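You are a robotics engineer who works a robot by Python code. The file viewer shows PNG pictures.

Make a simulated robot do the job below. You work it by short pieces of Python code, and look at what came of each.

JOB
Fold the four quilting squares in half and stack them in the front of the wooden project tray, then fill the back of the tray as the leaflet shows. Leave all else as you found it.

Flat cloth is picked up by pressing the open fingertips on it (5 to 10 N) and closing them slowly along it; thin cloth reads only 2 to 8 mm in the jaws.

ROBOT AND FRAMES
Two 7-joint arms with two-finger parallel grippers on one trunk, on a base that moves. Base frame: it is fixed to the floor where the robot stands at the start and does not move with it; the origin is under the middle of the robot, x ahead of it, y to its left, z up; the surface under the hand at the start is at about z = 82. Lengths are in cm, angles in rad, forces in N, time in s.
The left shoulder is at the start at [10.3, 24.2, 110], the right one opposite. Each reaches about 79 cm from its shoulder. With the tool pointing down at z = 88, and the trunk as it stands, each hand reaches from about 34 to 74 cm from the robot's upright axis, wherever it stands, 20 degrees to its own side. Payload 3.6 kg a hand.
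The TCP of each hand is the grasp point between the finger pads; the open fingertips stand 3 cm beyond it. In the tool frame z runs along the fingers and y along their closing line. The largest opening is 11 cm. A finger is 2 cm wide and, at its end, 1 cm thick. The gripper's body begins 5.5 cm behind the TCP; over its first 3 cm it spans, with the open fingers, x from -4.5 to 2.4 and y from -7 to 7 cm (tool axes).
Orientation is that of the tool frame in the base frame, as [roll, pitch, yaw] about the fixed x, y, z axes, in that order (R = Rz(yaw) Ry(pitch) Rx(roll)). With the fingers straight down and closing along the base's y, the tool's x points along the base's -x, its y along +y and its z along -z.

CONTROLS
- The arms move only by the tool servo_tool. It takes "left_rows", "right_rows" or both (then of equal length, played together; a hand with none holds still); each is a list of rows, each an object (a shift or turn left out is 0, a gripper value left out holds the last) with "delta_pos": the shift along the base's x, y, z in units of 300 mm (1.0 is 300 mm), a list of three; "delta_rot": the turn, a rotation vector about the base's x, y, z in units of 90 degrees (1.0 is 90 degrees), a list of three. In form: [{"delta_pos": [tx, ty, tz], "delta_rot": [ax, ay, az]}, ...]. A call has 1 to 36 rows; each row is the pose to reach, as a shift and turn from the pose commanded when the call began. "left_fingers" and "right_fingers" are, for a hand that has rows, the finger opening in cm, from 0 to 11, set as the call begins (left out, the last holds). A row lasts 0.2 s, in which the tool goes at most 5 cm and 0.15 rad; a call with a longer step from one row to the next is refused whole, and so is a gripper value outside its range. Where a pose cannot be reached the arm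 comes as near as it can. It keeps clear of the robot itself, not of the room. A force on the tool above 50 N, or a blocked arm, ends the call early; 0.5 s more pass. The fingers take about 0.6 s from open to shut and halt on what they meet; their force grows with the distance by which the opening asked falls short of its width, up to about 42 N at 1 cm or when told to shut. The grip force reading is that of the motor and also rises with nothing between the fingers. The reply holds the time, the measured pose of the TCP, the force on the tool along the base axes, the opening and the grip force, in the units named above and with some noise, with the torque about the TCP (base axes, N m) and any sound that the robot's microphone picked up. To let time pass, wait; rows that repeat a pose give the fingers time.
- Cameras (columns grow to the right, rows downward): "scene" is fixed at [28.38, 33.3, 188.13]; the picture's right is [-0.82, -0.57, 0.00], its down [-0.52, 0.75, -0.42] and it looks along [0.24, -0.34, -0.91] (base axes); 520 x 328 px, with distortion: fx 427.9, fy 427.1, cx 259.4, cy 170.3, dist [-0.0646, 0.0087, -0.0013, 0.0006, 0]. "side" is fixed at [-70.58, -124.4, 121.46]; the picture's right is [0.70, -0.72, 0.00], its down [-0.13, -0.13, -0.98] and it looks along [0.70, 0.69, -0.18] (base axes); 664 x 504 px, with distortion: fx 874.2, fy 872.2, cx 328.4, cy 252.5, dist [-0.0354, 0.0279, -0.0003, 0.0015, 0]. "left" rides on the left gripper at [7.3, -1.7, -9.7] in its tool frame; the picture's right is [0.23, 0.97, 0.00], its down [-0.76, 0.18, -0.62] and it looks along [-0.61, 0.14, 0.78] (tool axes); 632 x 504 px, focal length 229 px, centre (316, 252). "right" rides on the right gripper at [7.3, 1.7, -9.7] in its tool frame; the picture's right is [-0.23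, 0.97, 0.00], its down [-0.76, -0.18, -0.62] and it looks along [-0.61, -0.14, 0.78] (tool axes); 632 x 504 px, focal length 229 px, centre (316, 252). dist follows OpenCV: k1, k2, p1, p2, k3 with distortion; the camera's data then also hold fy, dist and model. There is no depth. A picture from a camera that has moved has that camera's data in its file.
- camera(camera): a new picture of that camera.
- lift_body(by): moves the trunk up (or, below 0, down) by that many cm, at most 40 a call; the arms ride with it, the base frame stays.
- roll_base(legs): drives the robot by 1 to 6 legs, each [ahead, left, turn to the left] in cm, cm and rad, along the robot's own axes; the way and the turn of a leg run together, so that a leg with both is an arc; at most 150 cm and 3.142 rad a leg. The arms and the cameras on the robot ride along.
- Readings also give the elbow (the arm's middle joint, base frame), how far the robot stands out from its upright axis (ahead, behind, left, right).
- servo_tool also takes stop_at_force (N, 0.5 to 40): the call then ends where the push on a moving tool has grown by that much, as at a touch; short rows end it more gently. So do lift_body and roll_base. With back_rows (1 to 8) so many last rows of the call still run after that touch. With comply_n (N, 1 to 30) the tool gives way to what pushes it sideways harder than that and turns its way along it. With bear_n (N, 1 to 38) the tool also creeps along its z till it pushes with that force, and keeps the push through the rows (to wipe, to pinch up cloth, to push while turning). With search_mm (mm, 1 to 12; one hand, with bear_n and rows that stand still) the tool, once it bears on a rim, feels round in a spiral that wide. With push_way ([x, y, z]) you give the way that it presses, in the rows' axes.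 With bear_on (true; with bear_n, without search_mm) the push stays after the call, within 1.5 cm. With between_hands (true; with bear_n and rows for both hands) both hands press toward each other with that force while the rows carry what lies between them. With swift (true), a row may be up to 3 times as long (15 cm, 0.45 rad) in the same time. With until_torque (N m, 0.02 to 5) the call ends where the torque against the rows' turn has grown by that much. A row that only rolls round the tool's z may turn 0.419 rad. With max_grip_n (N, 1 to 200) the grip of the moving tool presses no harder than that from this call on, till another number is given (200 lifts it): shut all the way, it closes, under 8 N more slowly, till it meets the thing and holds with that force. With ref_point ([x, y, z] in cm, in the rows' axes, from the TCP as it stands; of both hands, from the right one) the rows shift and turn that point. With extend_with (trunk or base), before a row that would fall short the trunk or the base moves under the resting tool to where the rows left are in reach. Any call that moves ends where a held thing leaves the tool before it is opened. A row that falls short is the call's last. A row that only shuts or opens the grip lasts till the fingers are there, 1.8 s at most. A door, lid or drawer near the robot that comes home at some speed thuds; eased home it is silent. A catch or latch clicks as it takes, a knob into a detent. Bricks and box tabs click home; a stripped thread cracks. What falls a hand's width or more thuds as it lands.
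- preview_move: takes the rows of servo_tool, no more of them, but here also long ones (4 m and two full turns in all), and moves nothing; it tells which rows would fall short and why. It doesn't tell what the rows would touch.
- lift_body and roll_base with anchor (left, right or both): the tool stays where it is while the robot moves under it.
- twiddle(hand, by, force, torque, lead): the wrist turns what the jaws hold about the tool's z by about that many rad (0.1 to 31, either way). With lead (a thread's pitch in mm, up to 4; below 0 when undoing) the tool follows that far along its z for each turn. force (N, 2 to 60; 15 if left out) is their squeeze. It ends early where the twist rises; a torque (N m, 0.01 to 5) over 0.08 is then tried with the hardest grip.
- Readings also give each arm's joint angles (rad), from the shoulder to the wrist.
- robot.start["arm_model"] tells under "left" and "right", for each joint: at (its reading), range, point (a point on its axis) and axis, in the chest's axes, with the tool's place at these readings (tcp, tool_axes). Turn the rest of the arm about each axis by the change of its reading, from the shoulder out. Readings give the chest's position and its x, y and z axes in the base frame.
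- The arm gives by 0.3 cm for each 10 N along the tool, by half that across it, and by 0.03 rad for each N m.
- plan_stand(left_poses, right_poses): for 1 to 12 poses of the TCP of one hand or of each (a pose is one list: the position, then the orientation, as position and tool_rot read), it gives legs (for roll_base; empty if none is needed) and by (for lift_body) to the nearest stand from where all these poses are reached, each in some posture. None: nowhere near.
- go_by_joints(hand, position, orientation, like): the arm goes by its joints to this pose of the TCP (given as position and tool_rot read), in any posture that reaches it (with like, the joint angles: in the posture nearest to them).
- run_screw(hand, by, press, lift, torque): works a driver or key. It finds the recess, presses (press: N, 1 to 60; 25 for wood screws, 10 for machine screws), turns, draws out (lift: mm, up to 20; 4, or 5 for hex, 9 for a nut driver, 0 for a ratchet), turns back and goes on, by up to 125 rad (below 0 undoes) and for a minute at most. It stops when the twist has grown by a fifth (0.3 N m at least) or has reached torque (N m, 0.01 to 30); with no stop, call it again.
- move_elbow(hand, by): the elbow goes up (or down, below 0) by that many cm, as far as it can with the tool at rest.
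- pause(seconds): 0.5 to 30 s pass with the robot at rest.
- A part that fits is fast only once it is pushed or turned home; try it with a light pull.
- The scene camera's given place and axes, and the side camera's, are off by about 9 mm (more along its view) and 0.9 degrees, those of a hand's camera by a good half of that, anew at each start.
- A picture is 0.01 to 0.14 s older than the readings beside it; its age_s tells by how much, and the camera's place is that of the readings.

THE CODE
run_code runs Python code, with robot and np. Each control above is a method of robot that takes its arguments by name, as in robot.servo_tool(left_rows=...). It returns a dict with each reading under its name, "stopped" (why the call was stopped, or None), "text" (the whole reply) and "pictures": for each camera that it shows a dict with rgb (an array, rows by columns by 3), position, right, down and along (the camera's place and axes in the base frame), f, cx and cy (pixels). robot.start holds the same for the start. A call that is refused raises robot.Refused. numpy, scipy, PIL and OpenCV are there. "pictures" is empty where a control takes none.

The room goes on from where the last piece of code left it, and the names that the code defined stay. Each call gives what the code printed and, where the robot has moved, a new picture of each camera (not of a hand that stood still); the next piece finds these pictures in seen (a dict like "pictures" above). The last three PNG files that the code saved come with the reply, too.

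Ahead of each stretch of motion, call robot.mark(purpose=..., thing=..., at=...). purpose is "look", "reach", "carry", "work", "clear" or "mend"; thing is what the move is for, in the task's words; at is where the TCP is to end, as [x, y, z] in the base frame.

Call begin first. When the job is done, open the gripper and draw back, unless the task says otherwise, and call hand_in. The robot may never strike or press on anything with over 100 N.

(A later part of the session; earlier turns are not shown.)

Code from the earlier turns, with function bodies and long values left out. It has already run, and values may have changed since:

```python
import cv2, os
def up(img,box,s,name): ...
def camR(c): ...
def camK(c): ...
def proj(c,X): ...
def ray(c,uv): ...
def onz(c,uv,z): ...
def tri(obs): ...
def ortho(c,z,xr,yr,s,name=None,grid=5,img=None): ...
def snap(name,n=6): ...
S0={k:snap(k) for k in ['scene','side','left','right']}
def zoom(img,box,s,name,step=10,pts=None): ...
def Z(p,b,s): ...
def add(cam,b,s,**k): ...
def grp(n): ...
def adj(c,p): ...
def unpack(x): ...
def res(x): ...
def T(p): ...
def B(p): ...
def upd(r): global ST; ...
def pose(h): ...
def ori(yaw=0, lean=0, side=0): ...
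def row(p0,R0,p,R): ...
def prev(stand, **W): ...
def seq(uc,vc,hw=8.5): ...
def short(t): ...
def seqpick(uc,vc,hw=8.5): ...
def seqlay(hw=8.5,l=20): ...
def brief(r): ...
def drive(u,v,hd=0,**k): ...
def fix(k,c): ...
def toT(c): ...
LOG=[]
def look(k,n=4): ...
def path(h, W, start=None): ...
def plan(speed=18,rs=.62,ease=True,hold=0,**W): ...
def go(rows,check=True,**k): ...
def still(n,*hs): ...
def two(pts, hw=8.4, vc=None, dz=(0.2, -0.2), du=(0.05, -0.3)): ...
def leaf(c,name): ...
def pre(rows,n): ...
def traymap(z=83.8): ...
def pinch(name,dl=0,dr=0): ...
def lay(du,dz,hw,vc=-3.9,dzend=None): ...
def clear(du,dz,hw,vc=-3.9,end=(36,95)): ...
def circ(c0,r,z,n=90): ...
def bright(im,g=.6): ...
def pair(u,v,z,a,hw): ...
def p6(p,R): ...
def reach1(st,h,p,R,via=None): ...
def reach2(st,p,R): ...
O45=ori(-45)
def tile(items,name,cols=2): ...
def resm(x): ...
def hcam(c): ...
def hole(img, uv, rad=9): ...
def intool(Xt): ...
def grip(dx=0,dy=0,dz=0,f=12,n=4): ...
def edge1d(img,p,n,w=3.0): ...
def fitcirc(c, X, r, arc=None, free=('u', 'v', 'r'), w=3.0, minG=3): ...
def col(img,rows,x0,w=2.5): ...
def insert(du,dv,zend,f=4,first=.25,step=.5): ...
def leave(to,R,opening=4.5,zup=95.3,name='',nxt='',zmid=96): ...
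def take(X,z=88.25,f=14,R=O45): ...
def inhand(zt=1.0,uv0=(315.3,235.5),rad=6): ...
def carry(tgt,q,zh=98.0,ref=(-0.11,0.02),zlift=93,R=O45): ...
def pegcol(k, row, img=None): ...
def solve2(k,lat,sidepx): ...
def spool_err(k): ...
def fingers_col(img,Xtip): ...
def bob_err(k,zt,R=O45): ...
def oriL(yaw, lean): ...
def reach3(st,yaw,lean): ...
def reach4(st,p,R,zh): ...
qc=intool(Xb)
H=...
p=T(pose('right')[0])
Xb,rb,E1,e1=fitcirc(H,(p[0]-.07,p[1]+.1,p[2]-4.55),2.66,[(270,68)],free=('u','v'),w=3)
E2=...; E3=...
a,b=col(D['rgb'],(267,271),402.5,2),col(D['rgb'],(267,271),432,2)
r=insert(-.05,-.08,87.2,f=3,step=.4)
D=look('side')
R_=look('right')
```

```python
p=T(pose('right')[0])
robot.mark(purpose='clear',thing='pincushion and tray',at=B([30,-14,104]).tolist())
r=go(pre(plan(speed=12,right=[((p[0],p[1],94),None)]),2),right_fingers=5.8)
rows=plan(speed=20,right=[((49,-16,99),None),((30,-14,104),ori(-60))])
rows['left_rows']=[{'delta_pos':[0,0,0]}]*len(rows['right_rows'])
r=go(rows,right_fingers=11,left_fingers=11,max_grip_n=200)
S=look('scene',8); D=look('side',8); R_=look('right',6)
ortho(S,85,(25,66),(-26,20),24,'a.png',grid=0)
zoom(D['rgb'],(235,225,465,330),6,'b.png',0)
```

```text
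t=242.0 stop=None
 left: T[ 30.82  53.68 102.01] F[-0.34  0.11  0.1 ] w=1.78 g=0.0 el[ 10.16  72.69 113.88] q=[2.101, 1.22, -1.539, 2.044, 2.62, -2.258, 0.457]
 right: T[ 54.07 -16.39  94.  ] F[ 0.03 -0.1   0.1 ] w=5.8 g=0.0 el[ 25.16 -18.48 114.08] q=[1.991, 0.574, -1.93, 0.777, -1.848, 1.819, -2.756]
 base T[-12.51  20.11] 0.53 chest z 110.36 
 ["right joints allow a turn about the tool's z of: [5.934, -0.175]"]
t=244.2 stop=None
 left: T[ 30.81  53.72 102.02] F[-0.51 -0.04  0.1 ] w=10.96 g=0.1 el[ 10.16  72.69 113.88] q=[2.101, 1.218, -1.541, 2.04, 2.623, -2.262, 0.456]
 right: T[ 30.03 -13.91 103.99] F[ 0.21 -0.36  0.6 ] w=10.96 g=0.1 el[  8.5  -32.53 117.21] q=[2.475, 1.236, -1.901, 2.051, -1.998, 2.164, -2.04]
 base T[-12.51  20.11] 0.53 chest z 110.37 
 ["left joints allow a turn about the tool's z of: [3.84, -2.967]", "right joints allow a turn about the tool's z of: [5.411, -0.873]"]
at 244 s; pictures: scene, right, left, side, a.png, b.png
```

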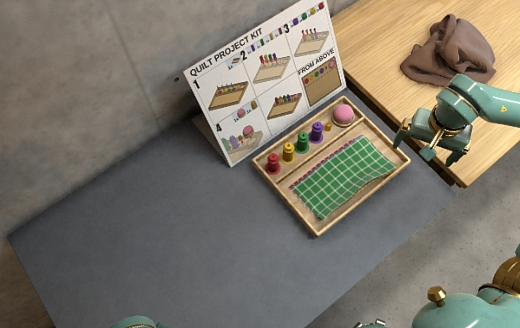

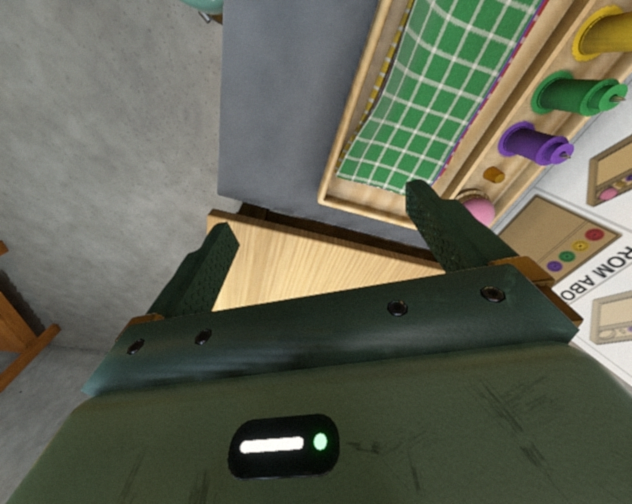

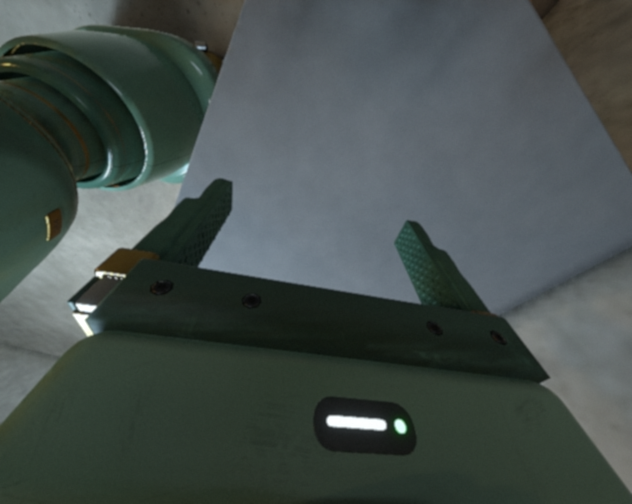

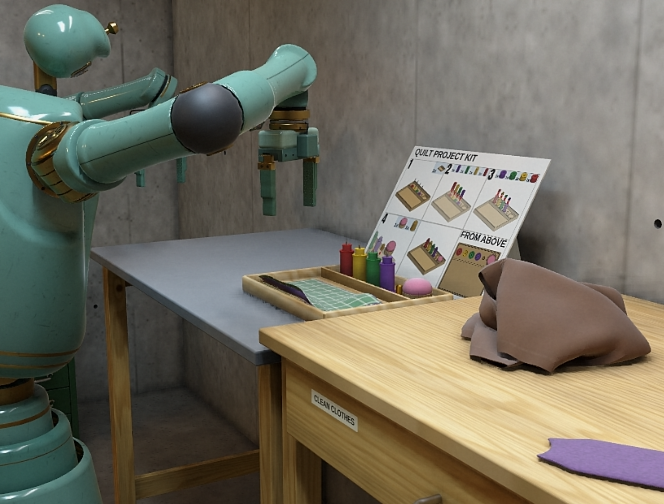

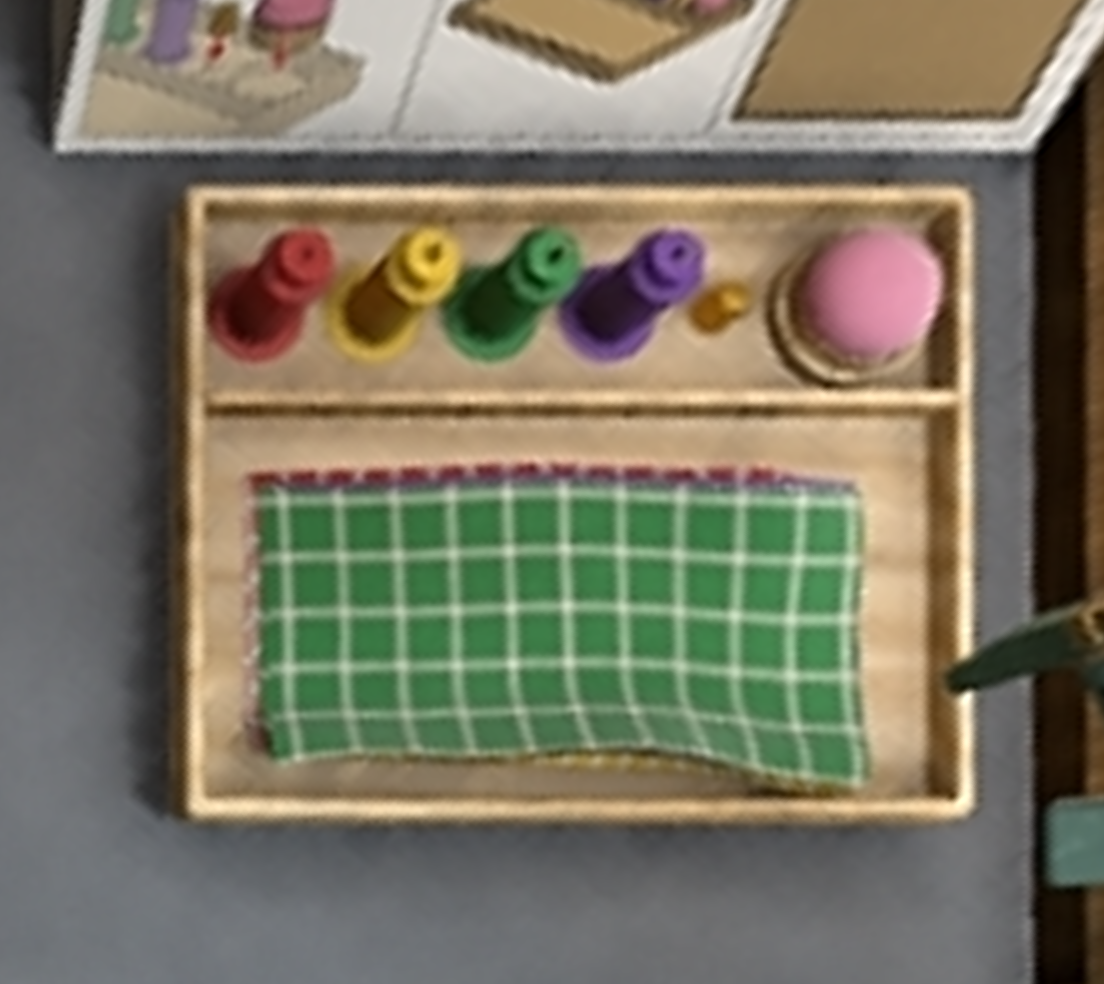

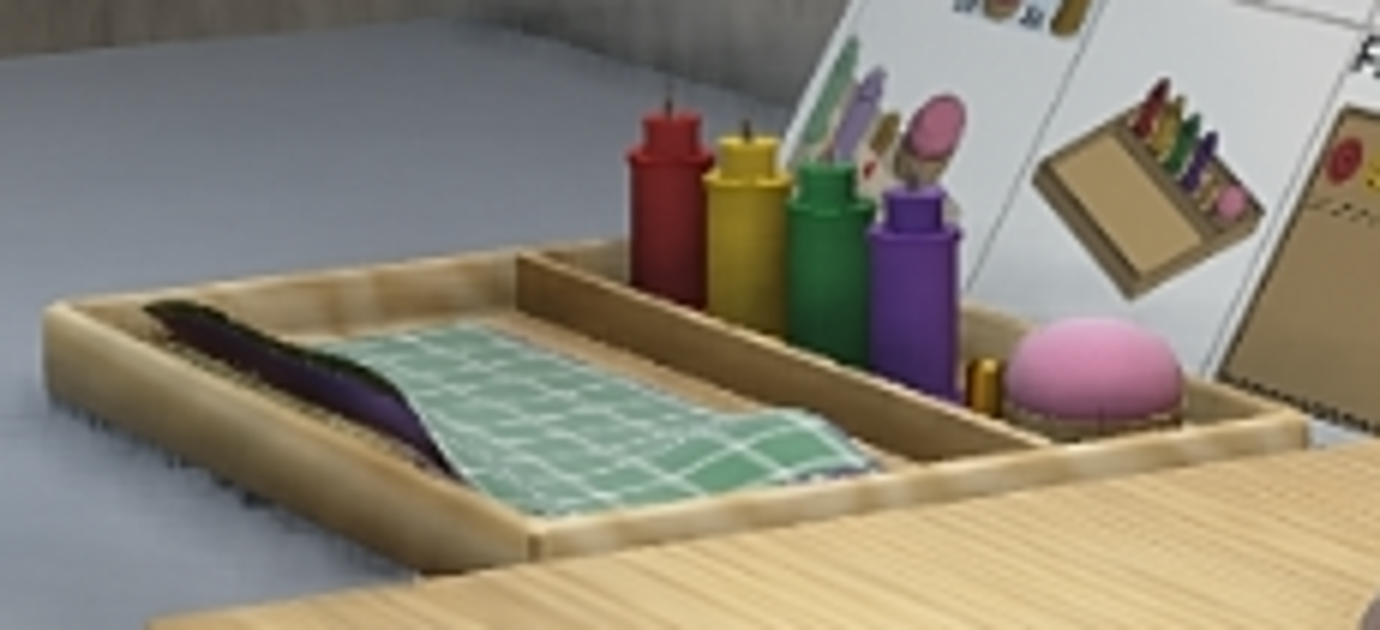

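```python
def shift(a,b,box):
    g=lambda im:np.asarray(im,np.float32)[box[1]:box[3],box[0]:box[2]].mean(2)
    return np.round(cv2.phaseCorrelate(g(a),g(b))[0],2)
print('leaflet',shift(S0['scene']['rgb'],S['rgb'],(195,10,325,110)),'tray corner',shift(S0['scene']['rgb'],S['rgb'],(305,222,330,244)),shift(S0['scene']['rgb'],S['rgb'],(246,148,264,172)))
print('brown cloth',shift(S0['side']['rgb'],D['rgb'],(470,300,660,380)),'purple piece',shift(S0['side']['rgb'],D['rgb'],(530,430,664,495)))
```

```text
leaflet [0.51 0.  ] tray corner [ 0.7  -0.34] [-0.27 -0.05]
brown cloth [ 0.01 -0.01] purple piece [0.5 0. ]
at 244 s; pictures: none, as the robot has not moved
```

Request:
hand_in()

```text
Handed in.
```

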